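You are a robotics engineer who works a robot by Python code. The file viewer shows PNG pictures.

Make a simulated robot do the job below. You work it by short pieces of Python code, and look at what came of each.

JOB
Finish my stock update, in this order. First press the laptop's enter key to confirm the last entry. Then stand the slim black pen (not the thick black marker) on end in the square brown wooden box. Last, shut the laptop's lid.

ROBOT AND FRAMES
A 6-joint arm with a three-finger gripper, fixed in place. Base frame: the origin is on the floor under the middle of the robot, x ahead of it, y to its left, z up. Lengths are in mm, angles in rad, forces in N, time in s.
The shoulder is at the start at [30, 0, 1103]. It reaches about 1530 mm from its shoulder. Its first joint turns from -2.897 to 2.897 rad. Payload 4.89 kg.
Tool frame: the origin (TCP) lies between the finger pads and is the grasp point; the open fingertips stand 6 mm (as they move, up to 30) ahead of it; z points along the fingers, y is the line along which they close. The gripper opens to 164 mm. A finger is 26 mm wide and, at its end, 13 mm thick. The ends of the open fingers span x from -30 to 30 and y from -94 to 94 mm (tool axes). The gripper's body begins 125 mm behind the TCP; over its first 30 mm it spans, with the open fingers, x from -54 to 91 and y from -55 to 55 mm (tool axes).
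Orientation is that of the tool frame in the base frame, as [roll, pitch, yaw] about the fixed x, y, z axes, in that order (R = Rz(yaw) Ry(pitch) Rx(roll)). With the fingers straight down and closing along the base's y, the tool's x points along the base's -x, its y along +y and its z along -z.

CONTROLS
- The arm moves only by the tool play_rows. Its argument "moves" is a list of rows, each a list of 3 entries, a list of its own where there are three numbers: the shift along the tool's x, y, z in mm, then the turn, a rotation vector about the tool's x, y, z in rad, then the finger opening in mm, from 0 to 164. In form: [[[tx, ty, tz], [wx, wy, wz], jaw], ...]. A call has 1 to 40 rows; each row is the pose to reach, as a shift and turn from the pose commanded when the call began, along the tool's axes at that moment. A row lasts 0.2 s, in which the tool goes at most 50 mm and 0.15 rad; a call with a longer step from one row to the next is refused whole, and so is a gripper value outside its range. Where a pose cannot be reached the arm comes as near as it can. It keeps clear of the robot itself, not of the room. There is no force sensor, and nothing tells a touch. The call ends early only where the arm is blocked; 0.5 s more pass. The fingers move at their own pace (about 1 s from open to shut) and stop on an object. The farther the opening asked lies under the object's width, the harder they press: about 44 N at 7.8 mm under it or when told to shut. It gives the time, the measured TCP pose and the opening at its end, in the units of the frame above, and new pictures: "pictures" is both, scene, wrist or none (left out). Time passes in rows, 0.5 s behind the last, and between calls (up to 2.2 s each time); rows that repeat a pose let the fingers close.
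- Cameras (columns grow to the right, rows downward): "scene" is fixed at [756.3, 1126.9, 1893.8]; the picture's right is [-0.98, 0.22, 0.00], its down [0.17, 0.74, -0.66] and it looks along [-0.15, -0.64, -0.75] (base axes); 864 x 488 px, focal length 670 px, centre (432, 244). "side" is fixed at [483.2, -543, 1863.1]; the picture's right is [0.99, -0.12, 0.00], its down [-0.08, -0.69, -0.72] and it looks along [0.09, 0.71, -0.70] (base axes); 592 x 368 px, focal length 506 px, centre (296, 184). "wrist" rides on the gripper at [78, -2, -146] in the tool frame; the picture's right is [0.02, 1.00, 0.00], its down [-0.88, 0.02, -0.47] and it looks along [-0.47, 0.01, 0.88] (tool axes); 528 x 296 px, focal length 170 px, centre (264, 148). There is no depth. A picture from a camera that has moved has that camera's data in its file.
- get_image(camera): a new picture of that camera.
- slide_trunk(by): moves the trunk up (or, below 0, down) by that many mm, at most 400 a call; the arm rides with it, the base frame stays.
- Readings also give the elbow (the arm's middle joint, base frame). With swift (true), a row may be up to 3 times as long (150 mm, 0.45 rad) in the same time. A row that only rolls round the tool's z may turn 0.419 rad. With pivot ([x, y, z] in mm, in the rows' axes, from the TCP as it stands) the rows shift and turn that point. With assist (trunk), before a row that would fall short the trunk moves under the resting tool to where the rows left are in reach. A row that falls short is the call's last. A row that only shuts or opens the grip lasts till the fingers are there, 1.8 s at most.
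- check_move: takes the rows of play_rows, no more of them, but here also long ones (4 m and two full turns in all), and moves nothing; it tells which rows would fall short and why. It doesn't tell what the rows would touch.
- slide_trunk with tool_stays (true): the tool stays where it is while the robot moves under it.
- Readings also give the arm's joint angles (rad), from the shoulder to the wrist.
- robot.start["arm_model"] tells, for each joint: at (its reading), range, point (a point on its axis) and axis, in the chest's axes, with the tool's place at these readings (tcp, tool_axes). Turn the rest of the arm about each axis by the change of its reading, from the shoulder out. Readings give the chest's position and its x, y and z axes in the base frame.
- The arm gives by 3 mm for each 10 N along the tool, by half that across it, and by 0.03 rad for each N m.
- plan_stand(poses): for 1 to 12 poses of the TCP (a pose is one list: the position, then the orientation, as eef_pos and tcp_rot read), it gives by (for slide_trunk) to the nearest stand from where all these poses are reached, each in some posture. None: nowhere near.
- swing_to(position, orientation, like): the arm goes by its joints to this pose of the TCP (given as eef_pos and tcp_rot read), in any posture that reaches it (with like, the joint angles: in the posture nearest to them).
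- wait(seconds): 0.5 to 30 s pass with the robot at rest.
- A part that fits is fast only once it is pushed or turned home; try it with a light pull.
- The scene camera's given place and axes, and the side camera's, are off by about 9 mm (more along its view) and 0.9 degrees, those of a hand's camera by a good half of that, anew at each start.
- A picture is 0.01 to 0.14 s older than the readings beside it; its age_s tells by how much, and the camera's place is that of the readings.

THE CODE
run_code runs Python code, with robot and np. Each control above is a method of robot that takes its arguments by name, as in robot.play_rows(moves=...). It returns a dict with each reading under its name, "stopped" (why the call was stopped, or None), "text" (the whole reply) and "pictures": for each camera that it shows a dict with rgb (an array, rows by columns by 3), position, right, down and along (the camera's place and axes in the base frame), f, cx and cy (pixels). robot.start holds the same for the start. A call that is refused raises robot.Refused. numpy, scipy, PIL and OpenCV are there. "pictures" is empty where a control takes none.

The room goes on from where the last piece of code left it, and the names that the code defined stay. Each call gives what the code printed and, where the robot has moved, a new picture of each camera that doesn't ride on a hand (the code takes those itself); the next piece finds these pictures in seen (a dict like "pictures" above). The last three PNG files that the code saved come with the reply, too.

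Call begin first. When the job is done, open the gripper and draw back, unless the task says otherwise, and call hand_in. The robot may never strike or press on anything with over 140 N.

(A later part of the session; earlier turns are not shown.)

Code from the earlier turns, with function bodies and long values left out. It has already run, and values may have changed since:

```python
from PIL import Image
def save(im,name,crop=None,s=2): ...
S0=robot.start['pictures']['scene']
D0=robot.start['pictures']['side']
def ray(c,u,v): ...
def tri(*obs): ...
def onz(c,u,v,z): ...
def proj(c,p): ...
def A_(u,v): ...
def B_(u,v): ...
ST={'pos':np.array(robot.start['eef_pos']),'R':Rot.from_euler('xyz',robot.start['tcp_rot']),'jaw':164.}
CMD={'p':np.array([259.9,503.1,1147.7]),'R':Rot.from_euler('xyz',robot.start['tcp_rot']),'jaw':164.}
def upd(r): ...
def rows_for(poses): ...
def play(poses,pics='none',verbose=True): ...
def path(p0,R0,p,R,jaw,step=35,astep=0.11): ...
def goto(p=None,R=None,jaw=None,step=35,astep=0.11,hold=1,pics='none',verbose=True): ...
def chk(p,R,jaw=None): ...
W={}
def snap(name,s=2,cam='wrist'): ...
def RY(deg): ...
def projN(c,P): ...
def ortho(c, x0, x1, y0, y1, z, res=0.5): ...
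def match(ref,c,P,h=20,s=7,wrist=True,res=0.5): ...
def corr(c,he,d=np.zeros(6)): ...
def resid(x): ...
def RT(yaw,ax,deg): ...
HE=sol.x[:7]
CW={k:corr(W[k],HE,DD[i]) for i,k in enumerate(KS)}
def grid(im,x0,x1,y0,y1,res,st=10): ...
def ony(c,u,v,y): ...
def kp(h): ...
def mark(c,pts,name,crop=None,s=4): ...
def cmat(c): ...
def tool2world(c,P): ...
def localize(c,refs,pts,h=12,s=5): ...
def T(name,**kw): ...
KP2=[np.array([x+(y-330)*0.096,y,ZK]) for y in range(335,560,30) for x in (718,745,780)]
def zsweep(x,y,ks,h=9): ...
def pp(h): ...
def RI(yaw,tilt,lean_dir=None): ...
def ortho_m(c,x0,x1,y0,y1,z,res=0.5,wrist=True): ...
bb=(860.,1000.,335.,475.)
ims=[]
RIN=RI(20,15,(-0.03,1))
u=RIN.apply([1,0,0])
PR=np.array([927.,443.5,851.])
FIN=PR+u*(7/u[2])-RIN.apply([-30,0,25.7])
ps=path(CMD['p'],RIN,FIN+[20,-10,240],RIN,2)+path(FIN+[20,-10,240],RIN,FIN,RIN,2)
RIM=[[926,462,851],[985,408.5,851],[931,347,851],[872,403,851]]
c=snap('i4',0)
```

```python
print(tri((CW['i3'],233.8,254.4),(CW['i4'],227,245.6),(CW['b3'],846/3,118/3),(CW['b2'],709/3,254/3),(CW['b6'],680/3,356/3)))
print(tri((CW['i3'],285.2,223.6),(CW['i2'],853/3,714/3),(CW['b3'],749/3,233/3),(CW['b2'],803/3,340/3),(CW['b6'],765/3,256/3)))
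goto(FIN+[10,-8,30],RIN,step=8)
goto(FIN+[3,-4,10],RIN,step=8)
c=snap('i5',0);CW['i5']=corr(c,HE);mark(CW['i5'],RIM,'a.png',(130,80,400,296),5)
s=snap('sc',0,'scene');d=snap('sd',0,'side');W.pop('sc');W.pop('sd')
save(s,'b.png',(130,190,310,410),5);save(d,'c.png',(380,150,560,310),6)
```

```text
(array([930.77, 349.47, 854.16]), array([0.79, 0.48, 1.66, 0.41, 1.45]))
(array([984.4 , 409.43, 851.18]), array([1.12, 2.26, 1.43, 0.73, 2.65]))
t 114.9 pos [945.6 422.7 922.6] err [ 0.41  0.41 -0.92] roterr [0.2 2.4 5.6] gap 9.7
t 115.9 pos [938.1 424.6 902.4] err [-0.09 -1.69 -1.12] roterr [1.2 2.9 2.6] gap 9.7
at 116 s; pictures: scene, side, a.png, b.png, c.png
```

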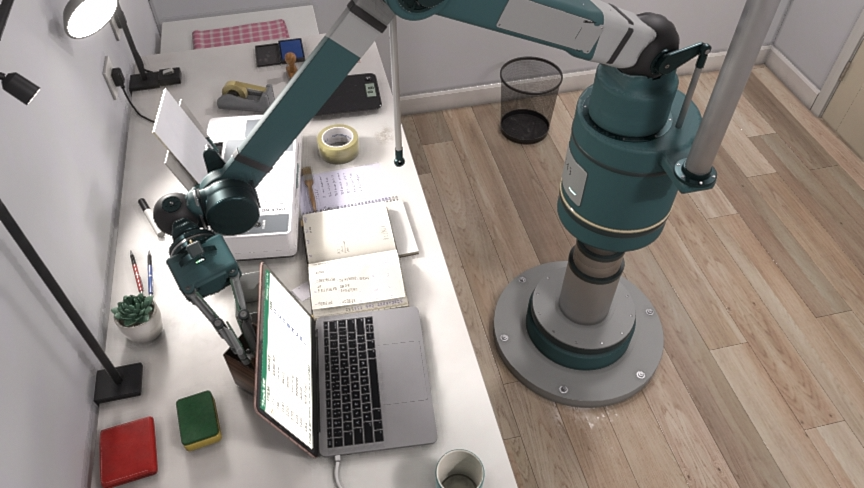

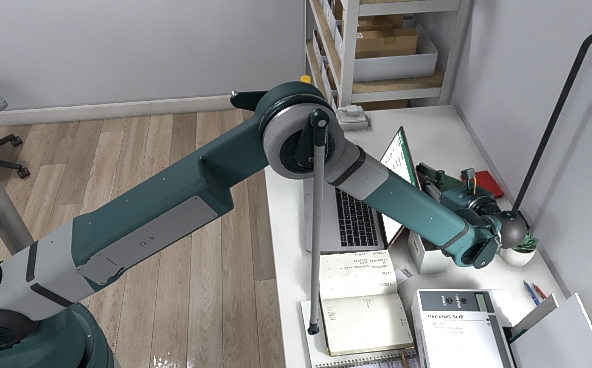

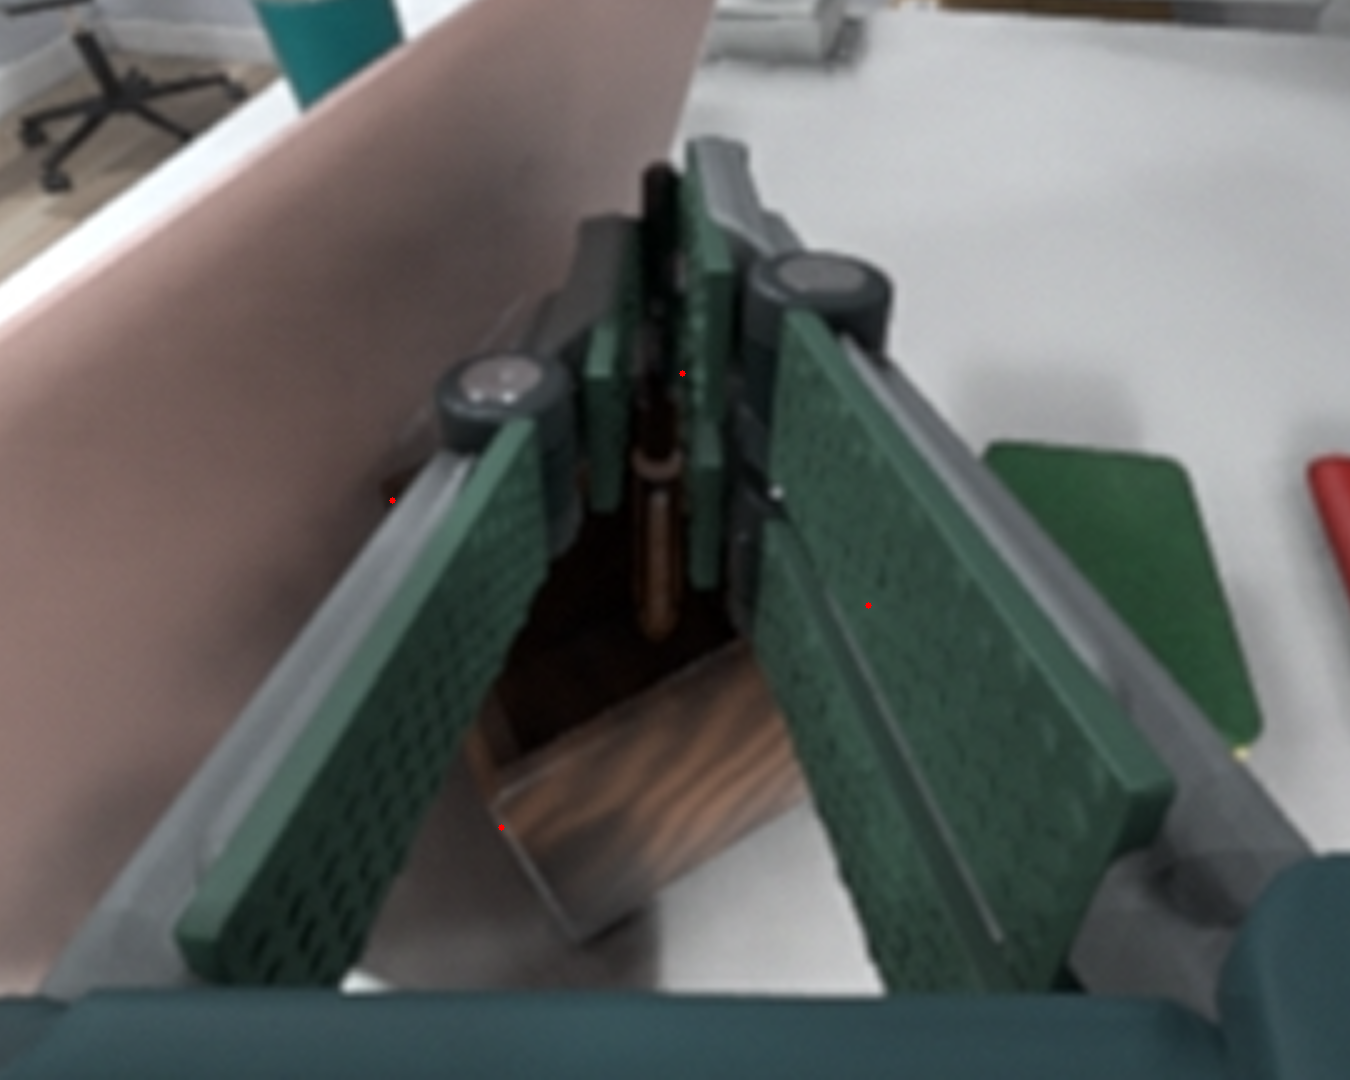

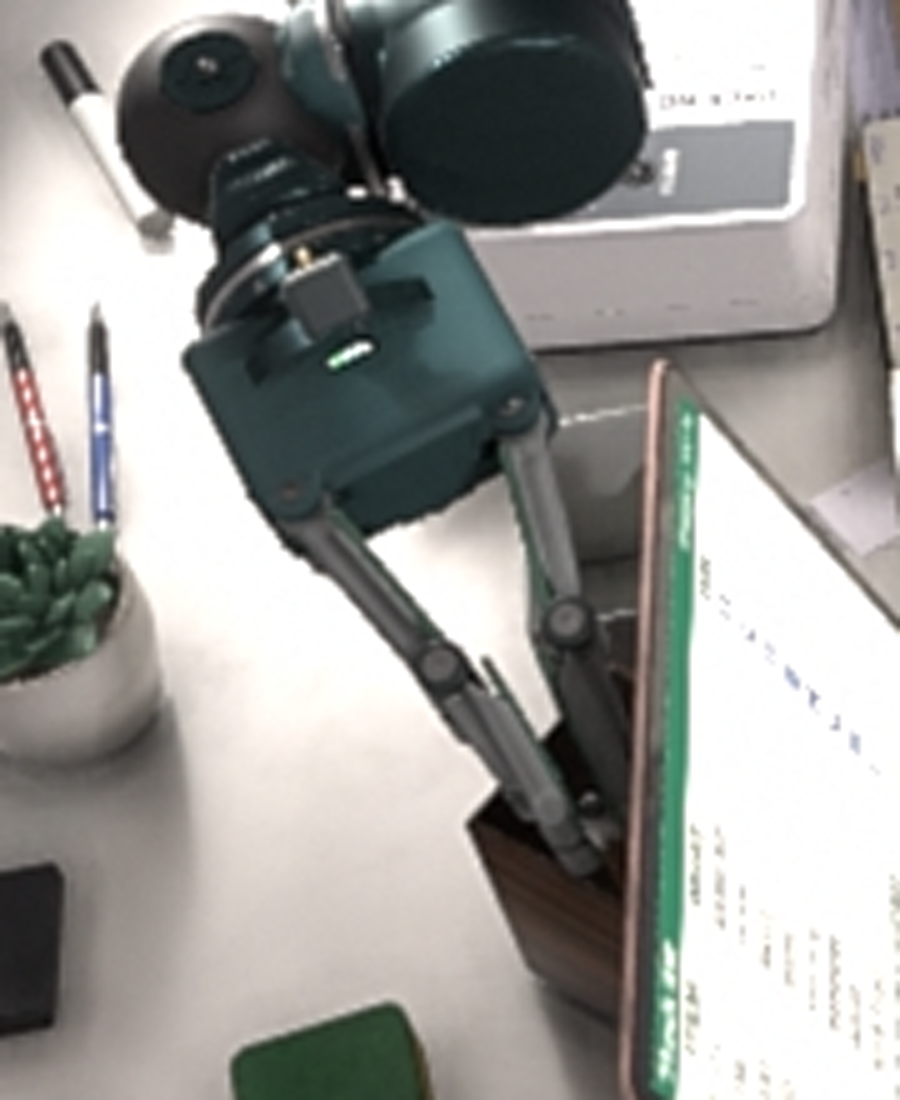

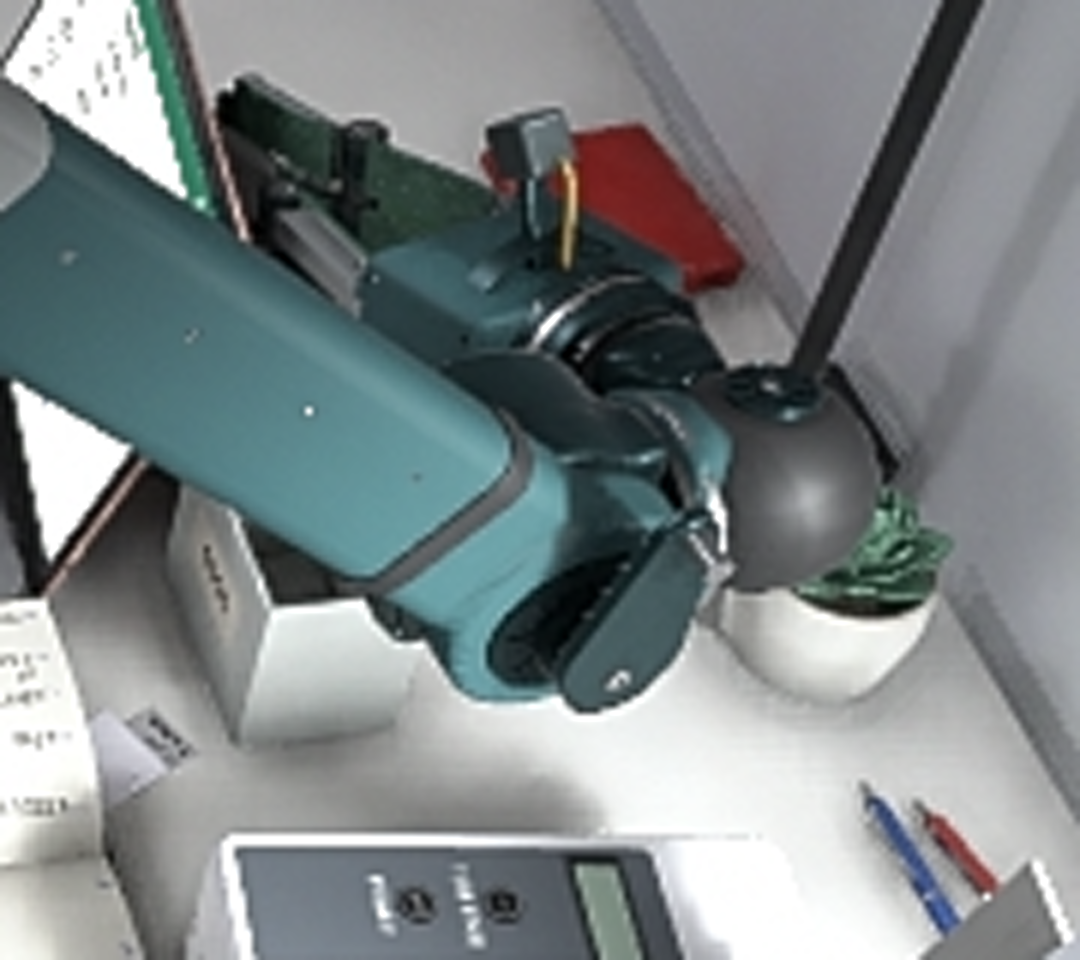

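```python
goto(FIN+[0,0,2],RIN,step=4,hold=2)
c=snap('i6',0);ims=[c['rgb'][90:270,194:334]]
for j in (6,9.5,13,19):
    play([(CMD['p'],RIN,j)]*2)
    c=snap('i7',0);ims.append(c['rgb'][90:270,194:334])
save(np.clip((np.hstack(ims)/255.)**0.6*255,0,255).astype(np.uint8),'a.png',None,2.7)
s=snap('sc',0,'scene');W.pop('sc');save(s,'b.png',(190,300,290,410),8)
```

```text
t 116.9 pos [933.6 428.4 894. ] err [-1.59 -1.89 -1.52] roterr [-1.8  2.1  1.7] gap 9.7
t 117.5 pos [933.6 428.3 894.1] err [-1.59 -1.99 -1.42] roterr [-1.8  2.1  1.7] gap 9.7
t 118.5 pos [933.6 428.3 894.1] err [-1.59 -1.99 -1.42] roterr [-0.8  2.4  4.6] gap 8.8
t 119.3 pos [933.6 428.3 894.1] err [-1.59 -1.99 -1.42] roterr [-0.8  2.4  4.6] gap 12.7
t 120.3 pos [933.6 428.3 894.1] err [-1.59 -1.99 -1.42] roterr [-0.8  2.4  4.6] gap 18.9
at 120 s; pictures: scene, side, a.png, b.png
```

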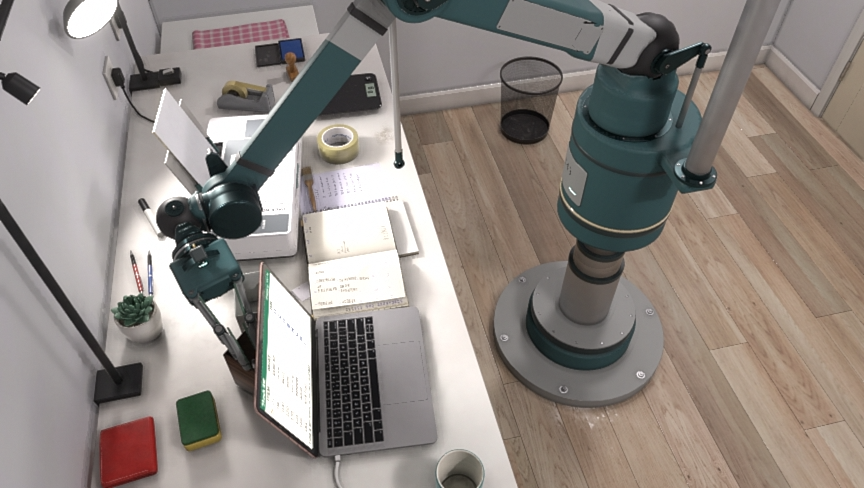

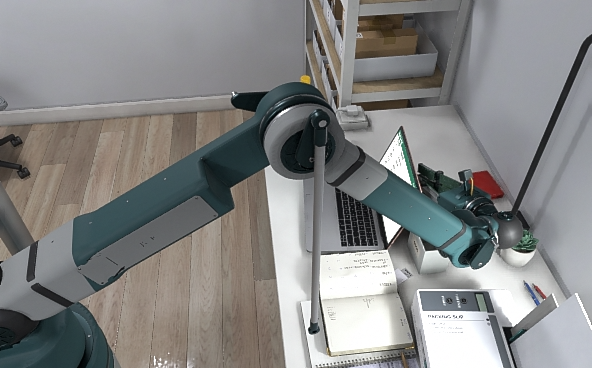

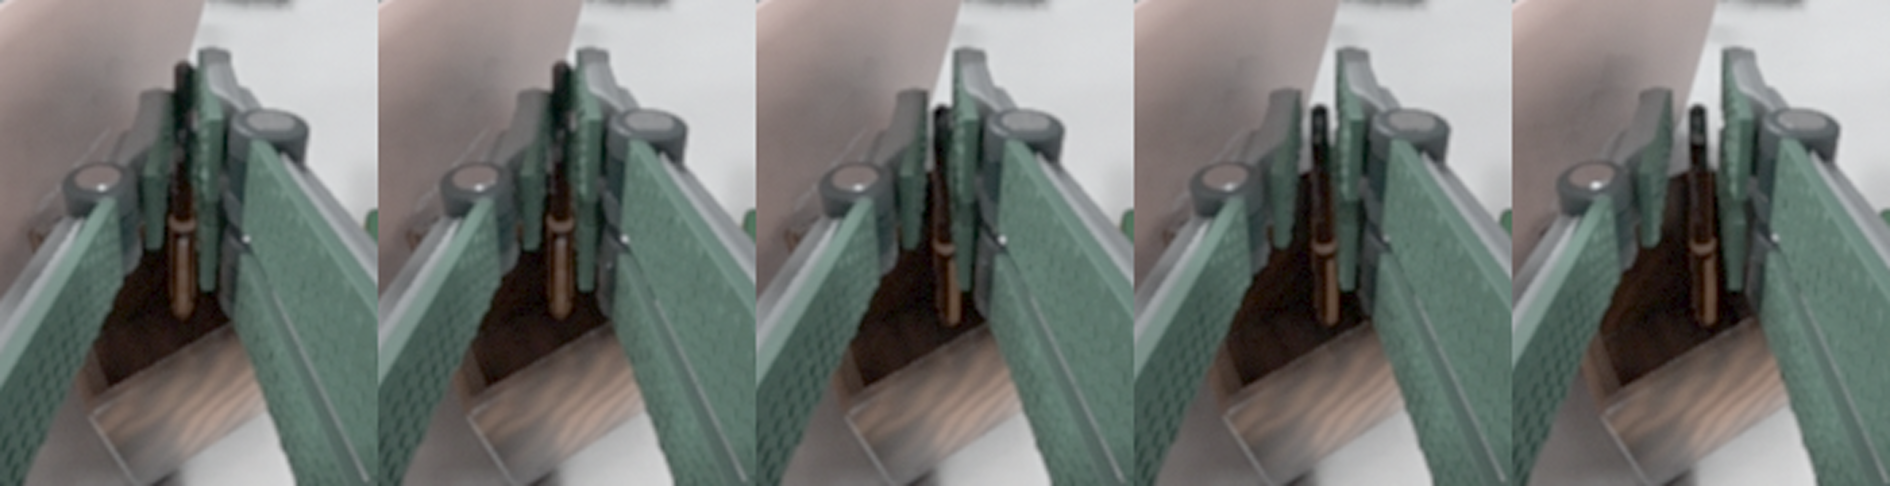

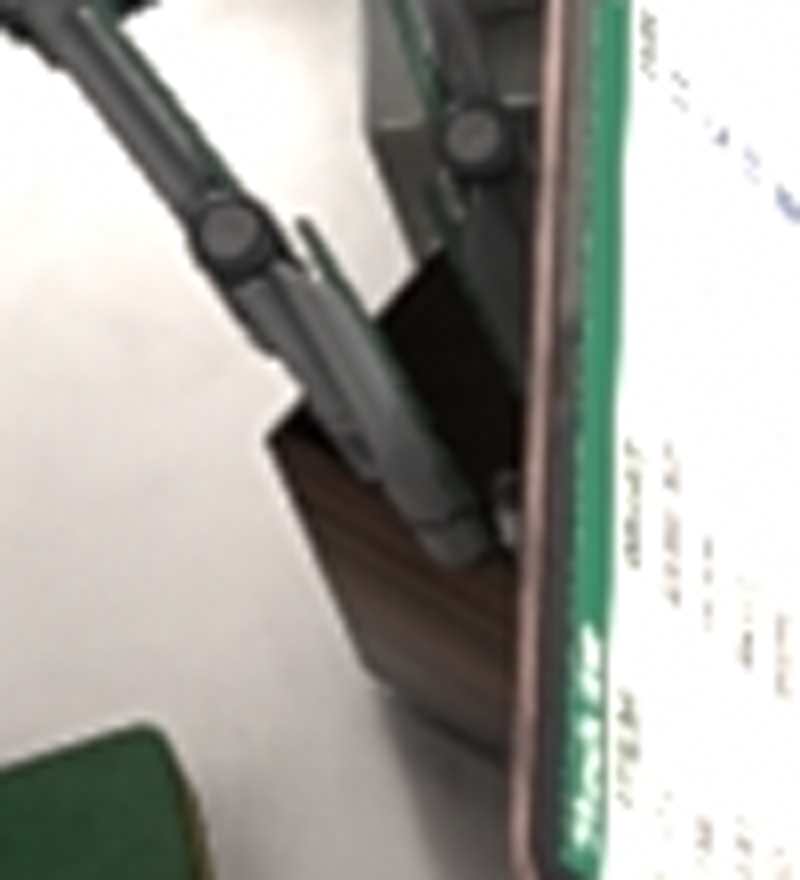

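```python
p=CMD['p']+RIN.apply([0,0,-45]);goto(p,RIN,step=8)
c=snap('i8',3);CW['i8']=corr(c,HE)
goto(p+[20,0,60],RIN,step=15)
goto(p+[20,0,220],RIN,step=30)
```

```text
t 121.9 pos [949.  388.6 906.5] err [-1.05 -0.85 -0.67] roterr [-1.8  1.8  3.7] gap 18.9
t 123.2 pos [969.8 388.9 966.3] err [-0.25 -0.55 -0.87] roterr [-3.8  0.9  4.8] gap 18.9
t 125.1 pos [ 969.1  390.1 1125.2] err [-0.95  0.65 -1.97] roterr [-2.8  1.2  1.8] gap 18.9
at 125 s; pictures: scene, side, i8.png
```

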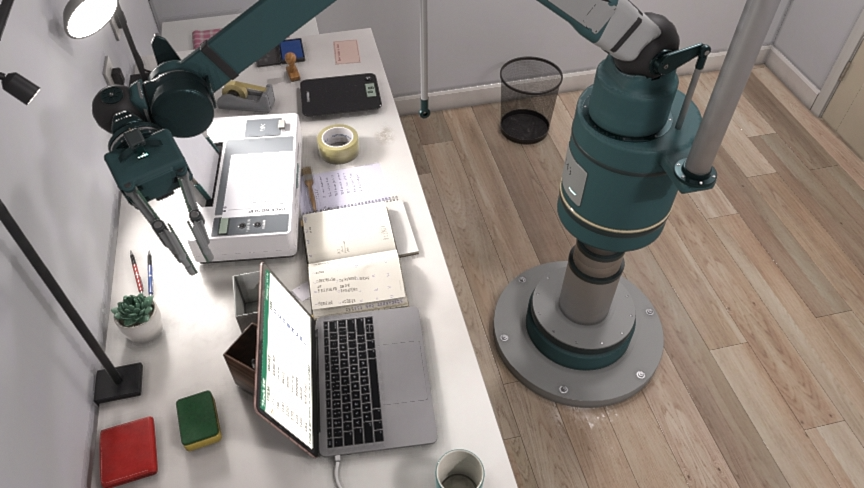

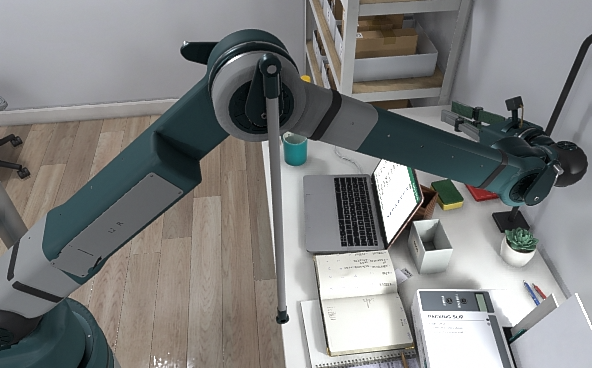

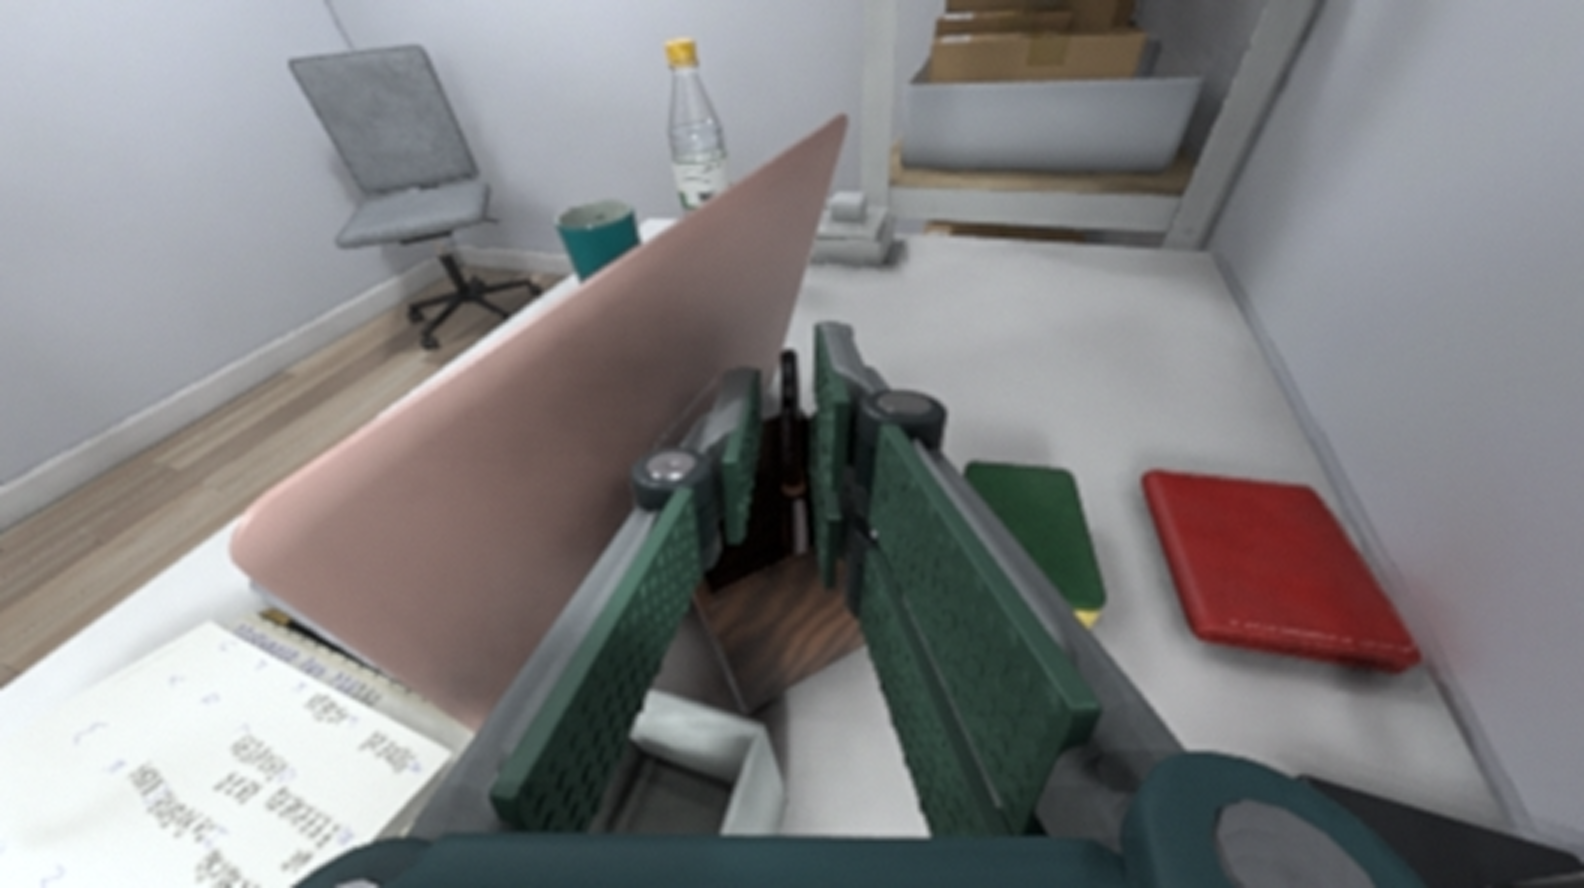

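```python
goto([800,350,1130],RIN)
goto([720,330,1100],RY(-70),astep=0.09)
goto([700,320,920],RY(-90),jaw=164,hold=2);c=snap('n1',3)
CW['n1'],k_,e=localize(c,[CW['w3'],CW['w7'],CW['w8']],KP2,h=16);print(k_,e,CW['n1']['position']-corr(c,HE)['position'])
goto([760,300,920],RY(-5.5));c=snap('n2',3)
CW['n2'],k_,e=localize(c,[CW['w3'],CW['w7'],CW['w8']],KP2,h=16);print(k_,e,CW['n2']['position']-corr(c,HE)['position'])
bb=(580.,860.,230.,640.)
Image.fromarray(grid(ortho(CW['w8'],*bb,762.,0.3),*bb,0.3,20)).save('o.png')
```

```text
t 126.7 pos [ 799.4  350.1 1129.6] err [-0.6  0.1 -0.4] roterr [0.2 1.6 1.8] gap 18.9
t 130.2 pos [ 719.7  329.2 1099.7] err [-0.3 -0.8 -0.3] roterr [-4.5 -2.3 -0.9] gap 18.9
t 131.9 pos [699.4 318.2 919.4] err [-0.6 -1.8 -0.6] roterr [-2.  -0.6 -1.8] gap 163.8
12 0.04371511588780972 [ 0.79 -0.06 -2.05]
t 135.2 pos [759.8 299.8 920.3] err [-0.2 -0.2  0.3] roterr [ 2.5 -1.2  5.4] gap 163.8
20 0.042929575633235496 [-0.17 -0.37 -0.92]
at 135 s; pictures: scene, side, n1.png, n2.png, o.png
```

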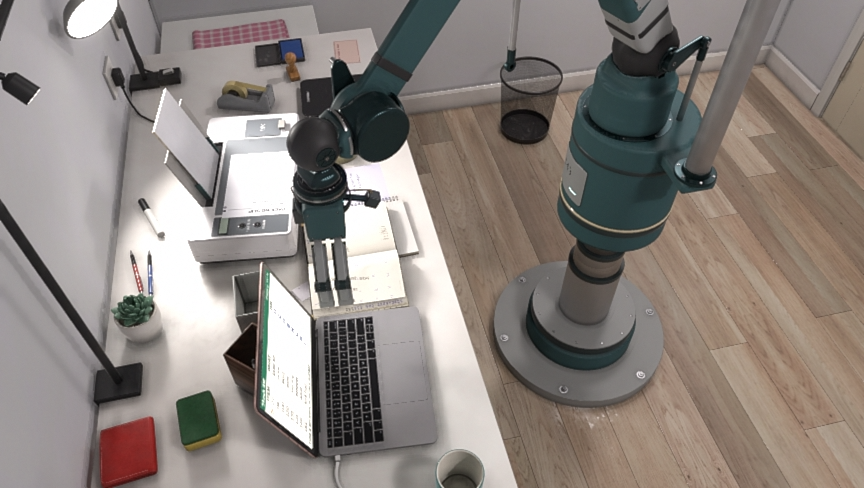

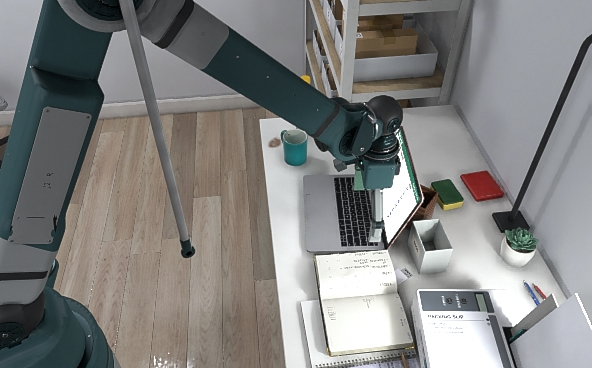

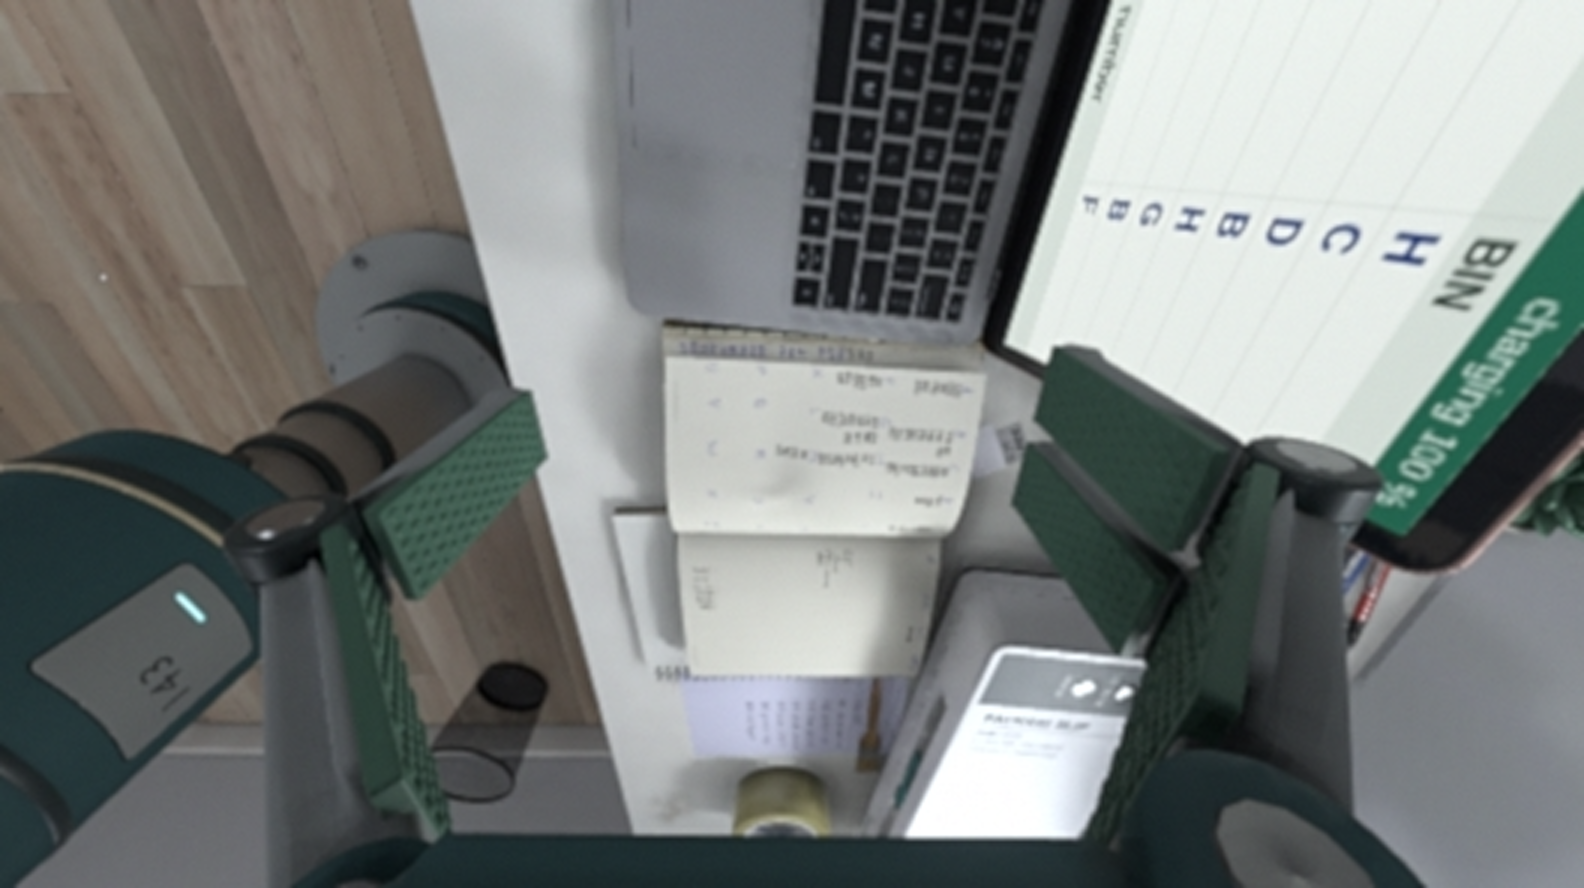

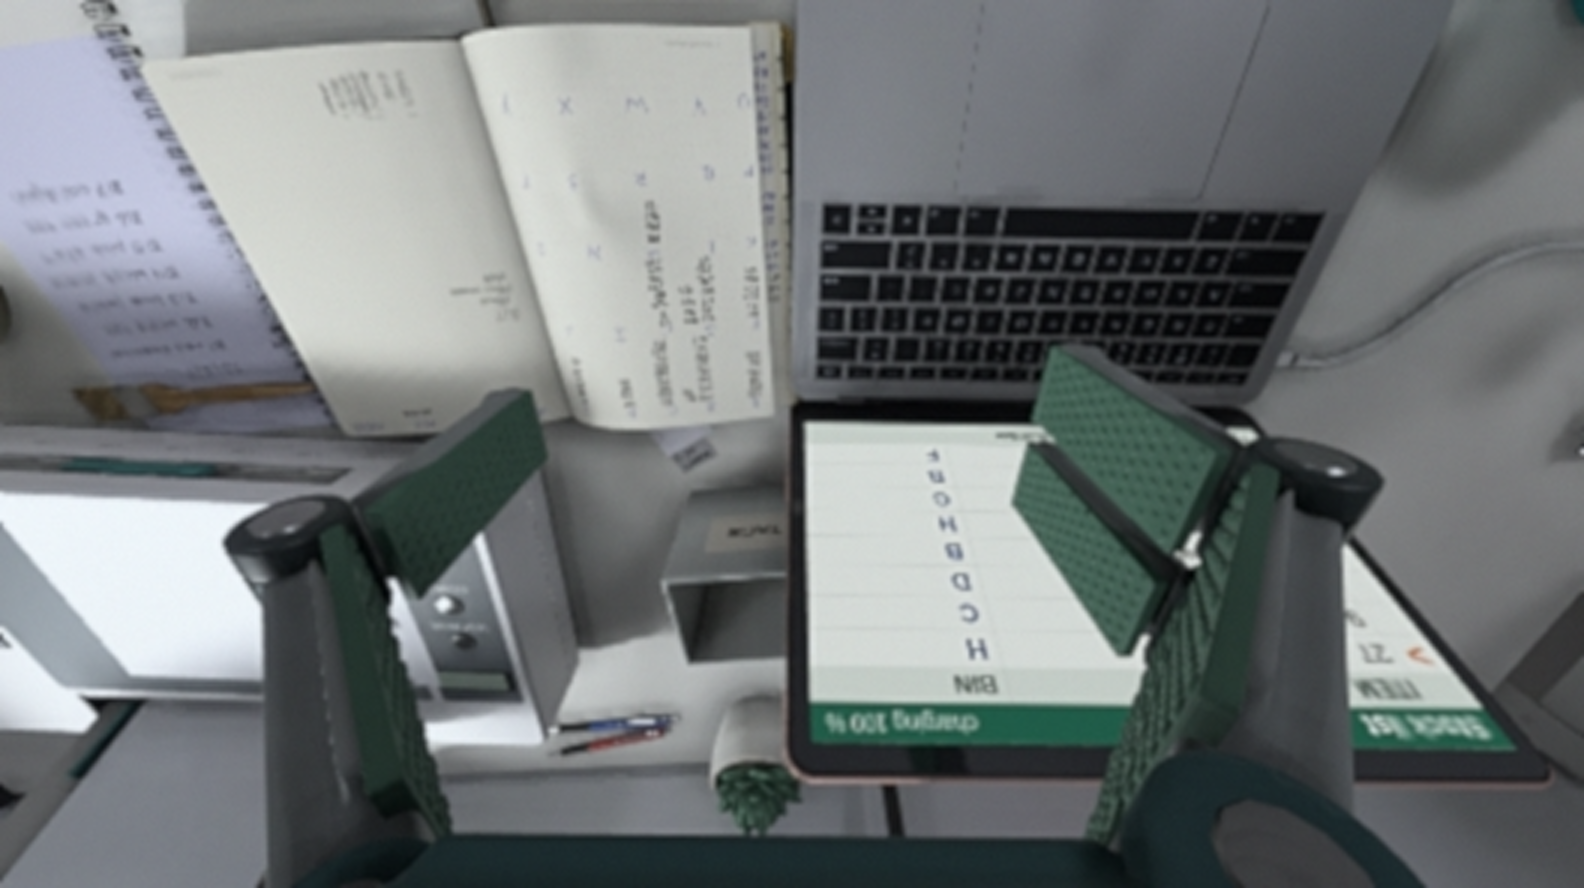

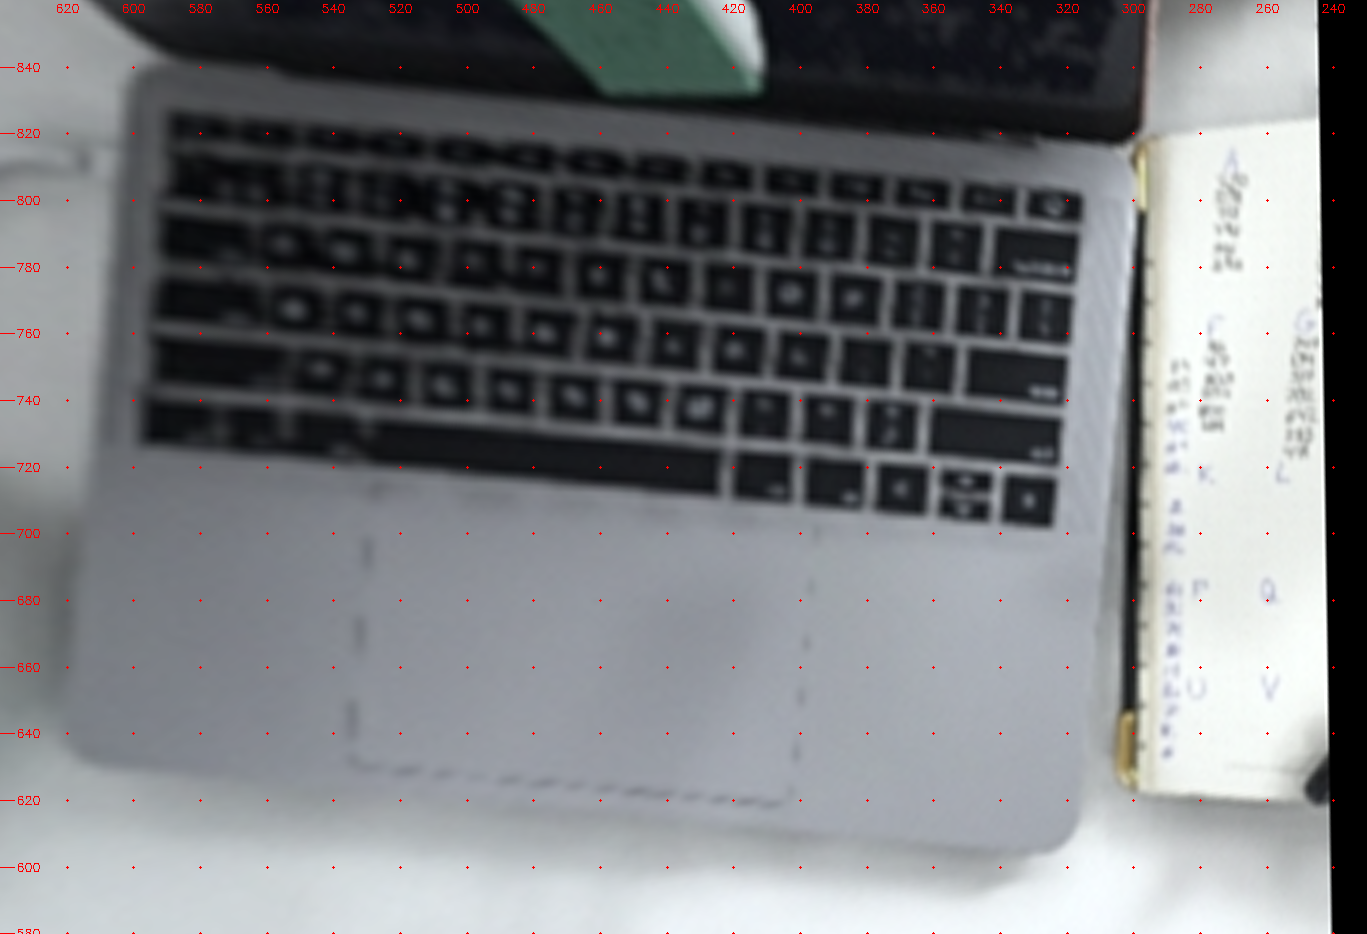

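```python
a5=np.radians(5.0);Bv=np.array([np.cos(a5),-np.sin(a5),0]);Lv=np.array([np.sin(a5),np.cos(a5),0]);O=np.array([829.,450.,0])
RL=RY(-5);CF=np.array([30,16,30.])
def lp(s,z,l=12): return O+Bv*s+Lv*l+[0,0,z]-RL.apply(CF)
def arc(th,r=180,off=10):
    t=np.radians(th);return lp(-4-r*np.cos(t)+off*np.sin(t),759+r*np.sin(t)+off*np.cos(t))
goto([760,380,1050],RL,jaw=20)
goto(lp(88,1010),RL)
goto(lp(88,930),RL,step=15)
c=snap('l1',2)
s=snap('sc',0,'scene');W.pop('sc');save(s,'a.png',(130,230,450,488),3)
```

```text
t 136.6 pos [ 757.7  379.7 1052.2] err [-2.3 -0.3  2.2] roterr [-8.2  4.7 -2.3] gap 19.4
t 138.5 pos [ 947.2  434.4 1038.8] err [ 1.   -1.33 -1.2 ] roterr [-3.4  2.3 -2.3] gap 19.4
t 140.1 pos [944.4 434.7 957.6] err [-1.8  -1.03 -2.4 ] roterr [-2.6  0.2 -2.3] gap 19.4
at 140 s; pictures: scene, side, l1.png, a.png
```

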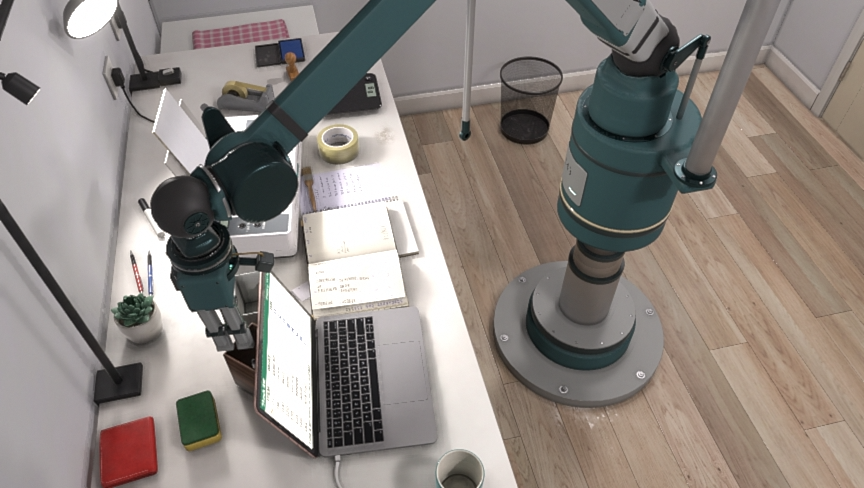

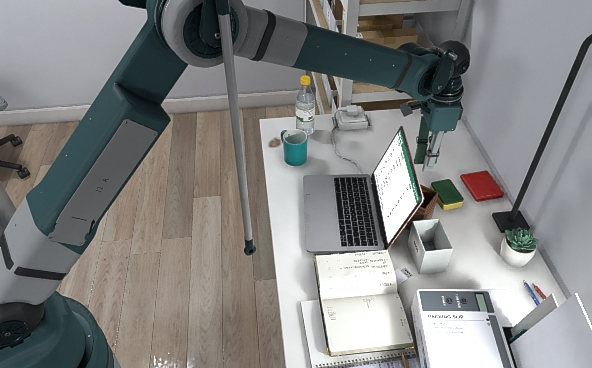

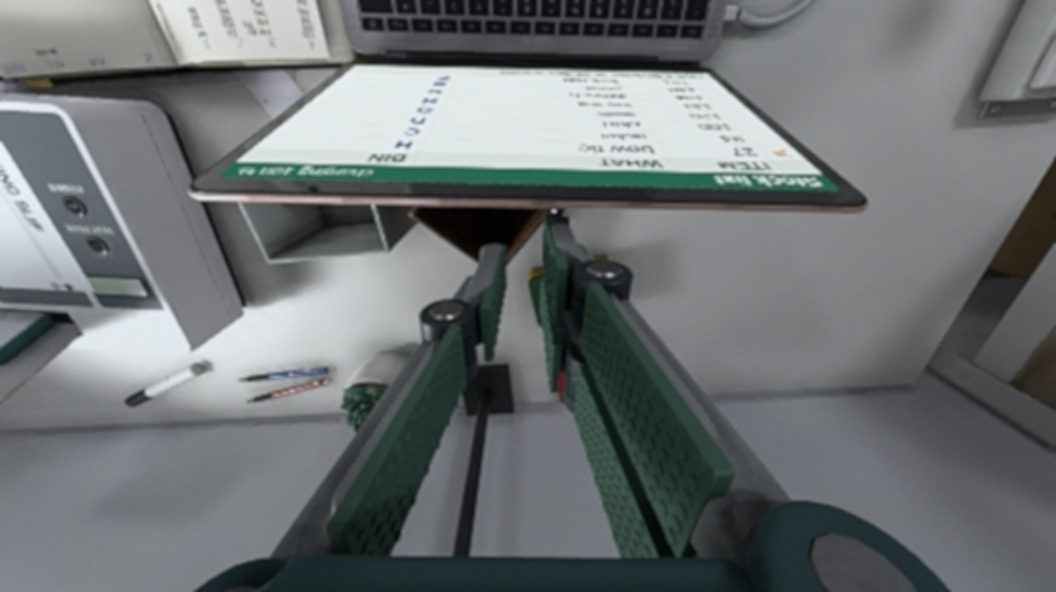

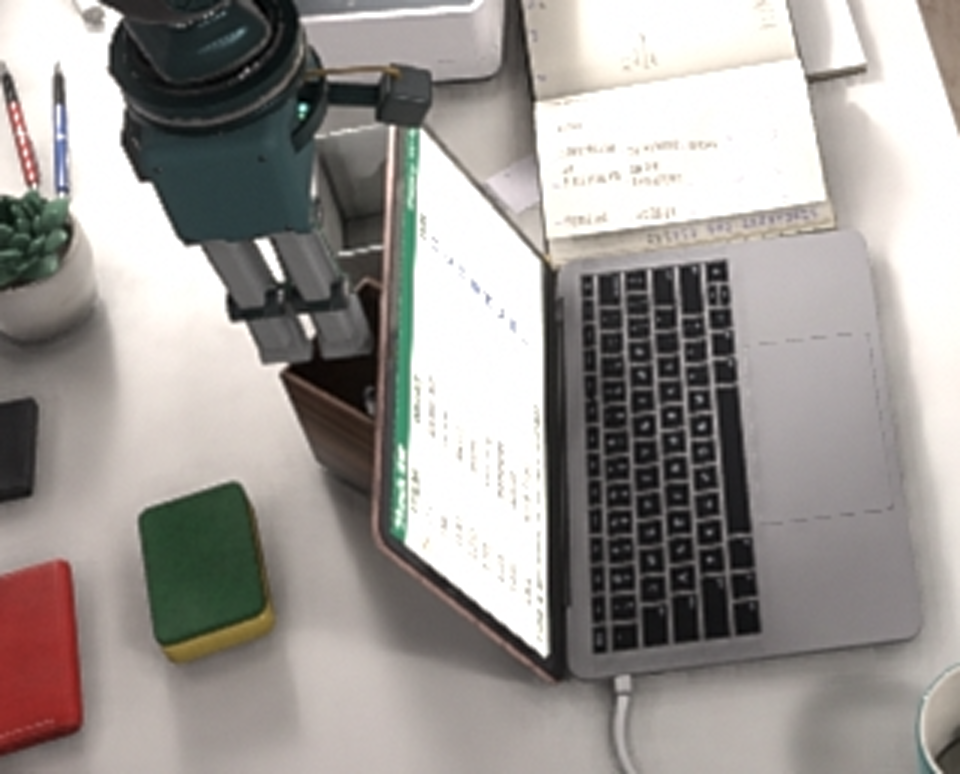

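```python
goto(lp(50,933),RL,step=6,hold=0)
s1=snap('sc',0,'scene');W.pop('sc')
ps=path(CMD['p'],RL,arc(90),RL,20,step=8)+[(arc(t),RL,20) for t in np.arange(87,74,-3)]
play(ps)
c=snap('l2',2)
s=snap('sc',0,'scene');W.pop('sc');save(np.hstack([s1['rgb'][230:488,190:450],s['rgb'][230:488,190:450]]),'a.png',None,3)
```

```text
t 142.0 pos [907.4 438.9 961.5] err [-0.95 -0.14 -1.5 ] roterr [-2.6  0.2 -2.3] gap 19.4
t 144.7 pos [816.9 445.2 965.9] err [-0.86 -1.77  0.45] roterr [-4.8 -2.6 -1.3] gap 19.4
at 145 s; pictures: scene, side, l2.png, a.png
```

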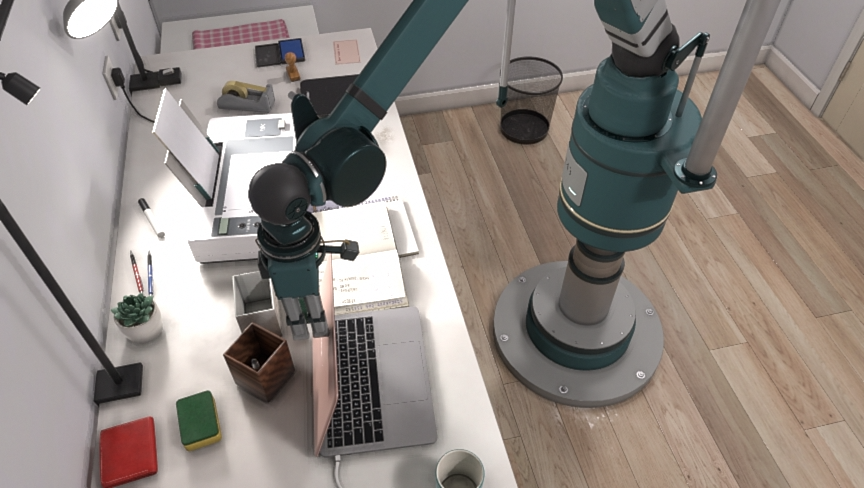

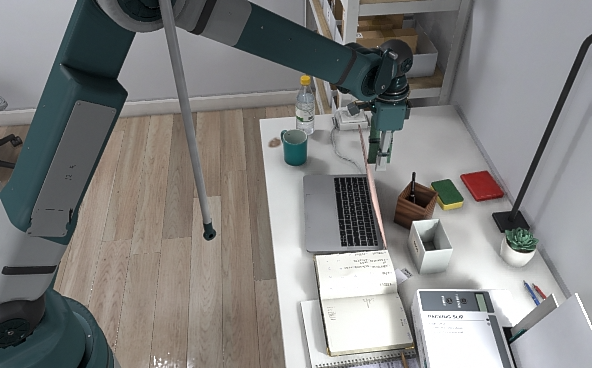

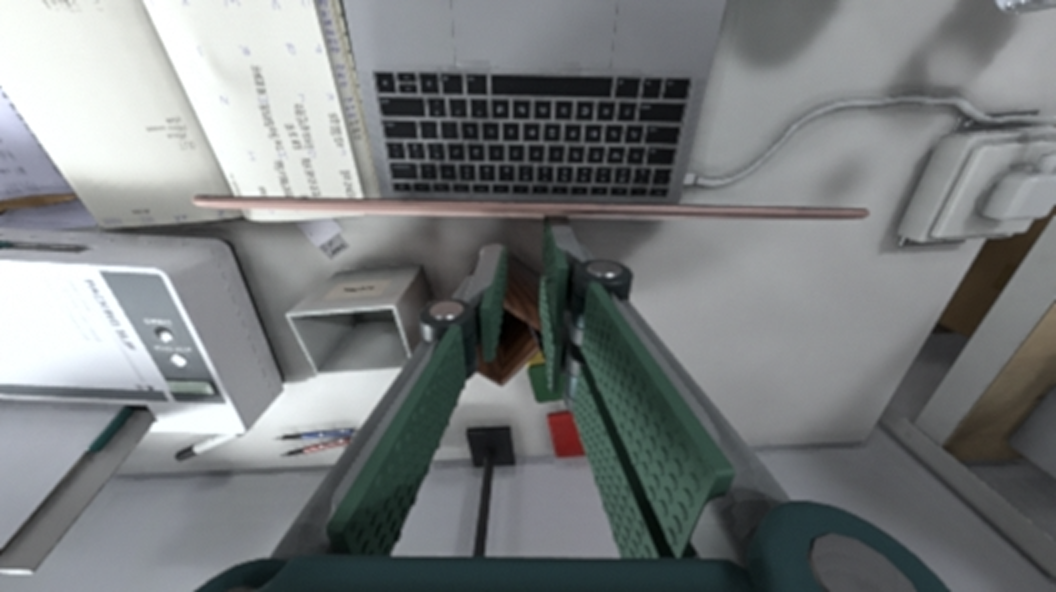

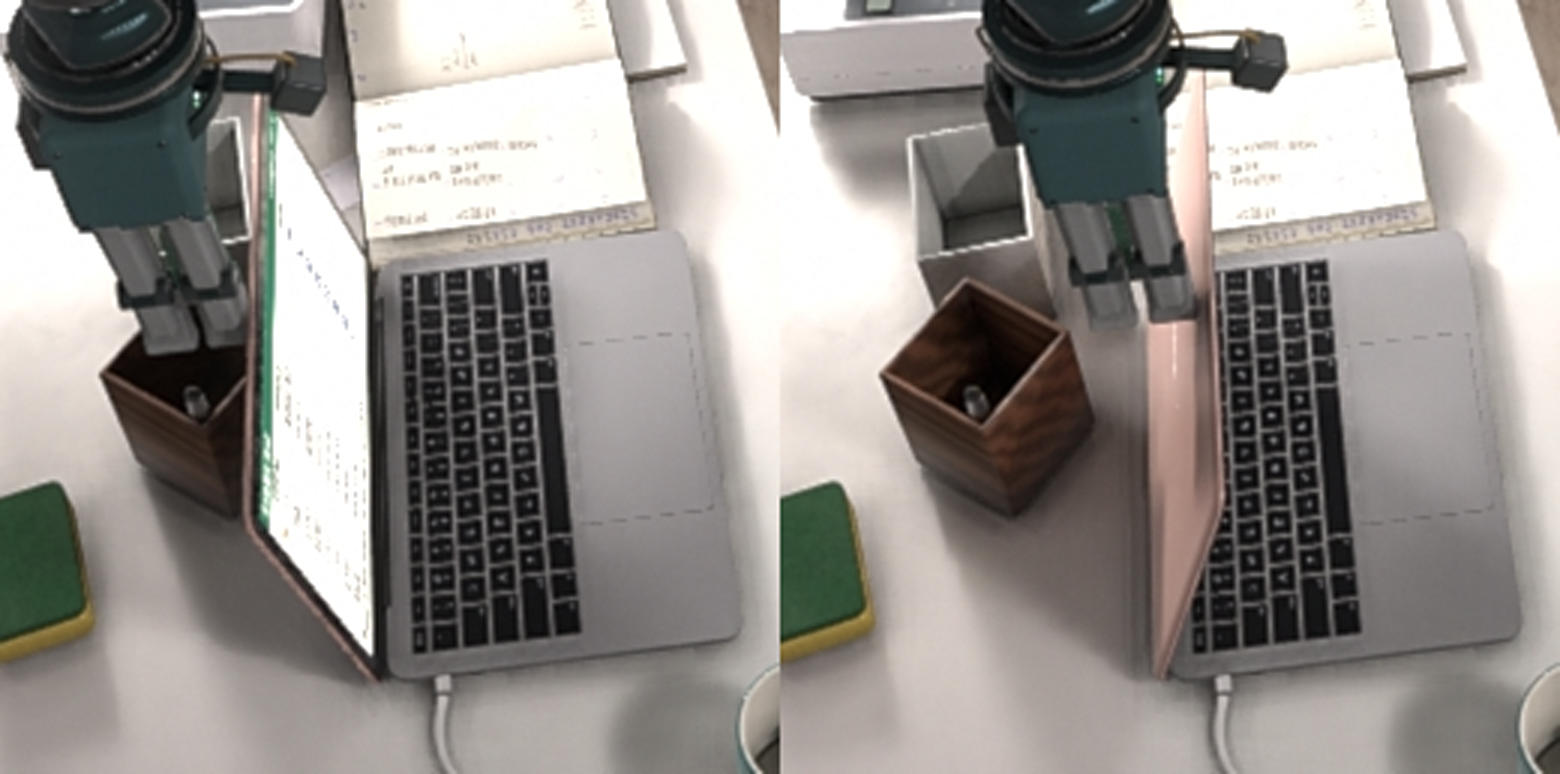

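```python
play([(arc(t),RL,20) for t in np.arange(72,41,-3)])
s1=snap('sc',0,'scene');d1=snap('sd',0,'side')
play([(arc(t),RL,20) for t in np.arange(39,11,-3)])
c=snap('l3',2)
s=snap('sc',0,'scene');d=snap('sd',0,'side');W.pop('sc');W.pop('sd')
save(np.hstack([s1['rgb'][230:488,210:470],s['rgb'][230:488,210:470]]),'a.png',None,3)
save(np.hstack([d1['rgb'][140:300,280:460],d['rgb'][140:300,280:460]]),'b.png',None,4)
```

```text
t 147.3 pos [726.2 453.6 914.9] err [-1.76 -1.22 -1.97] roterr [-4.8 -1.6 -1.3] gap 19.4
t 149.7 pos [679.8 456.5 834.2] err [-1.43 -2.41 -2.01] roterr [-4.8 -1.6 -1.3] gap 19.4
at 150 s; pictures: scene, side, l3.png, a.png, b.png
```

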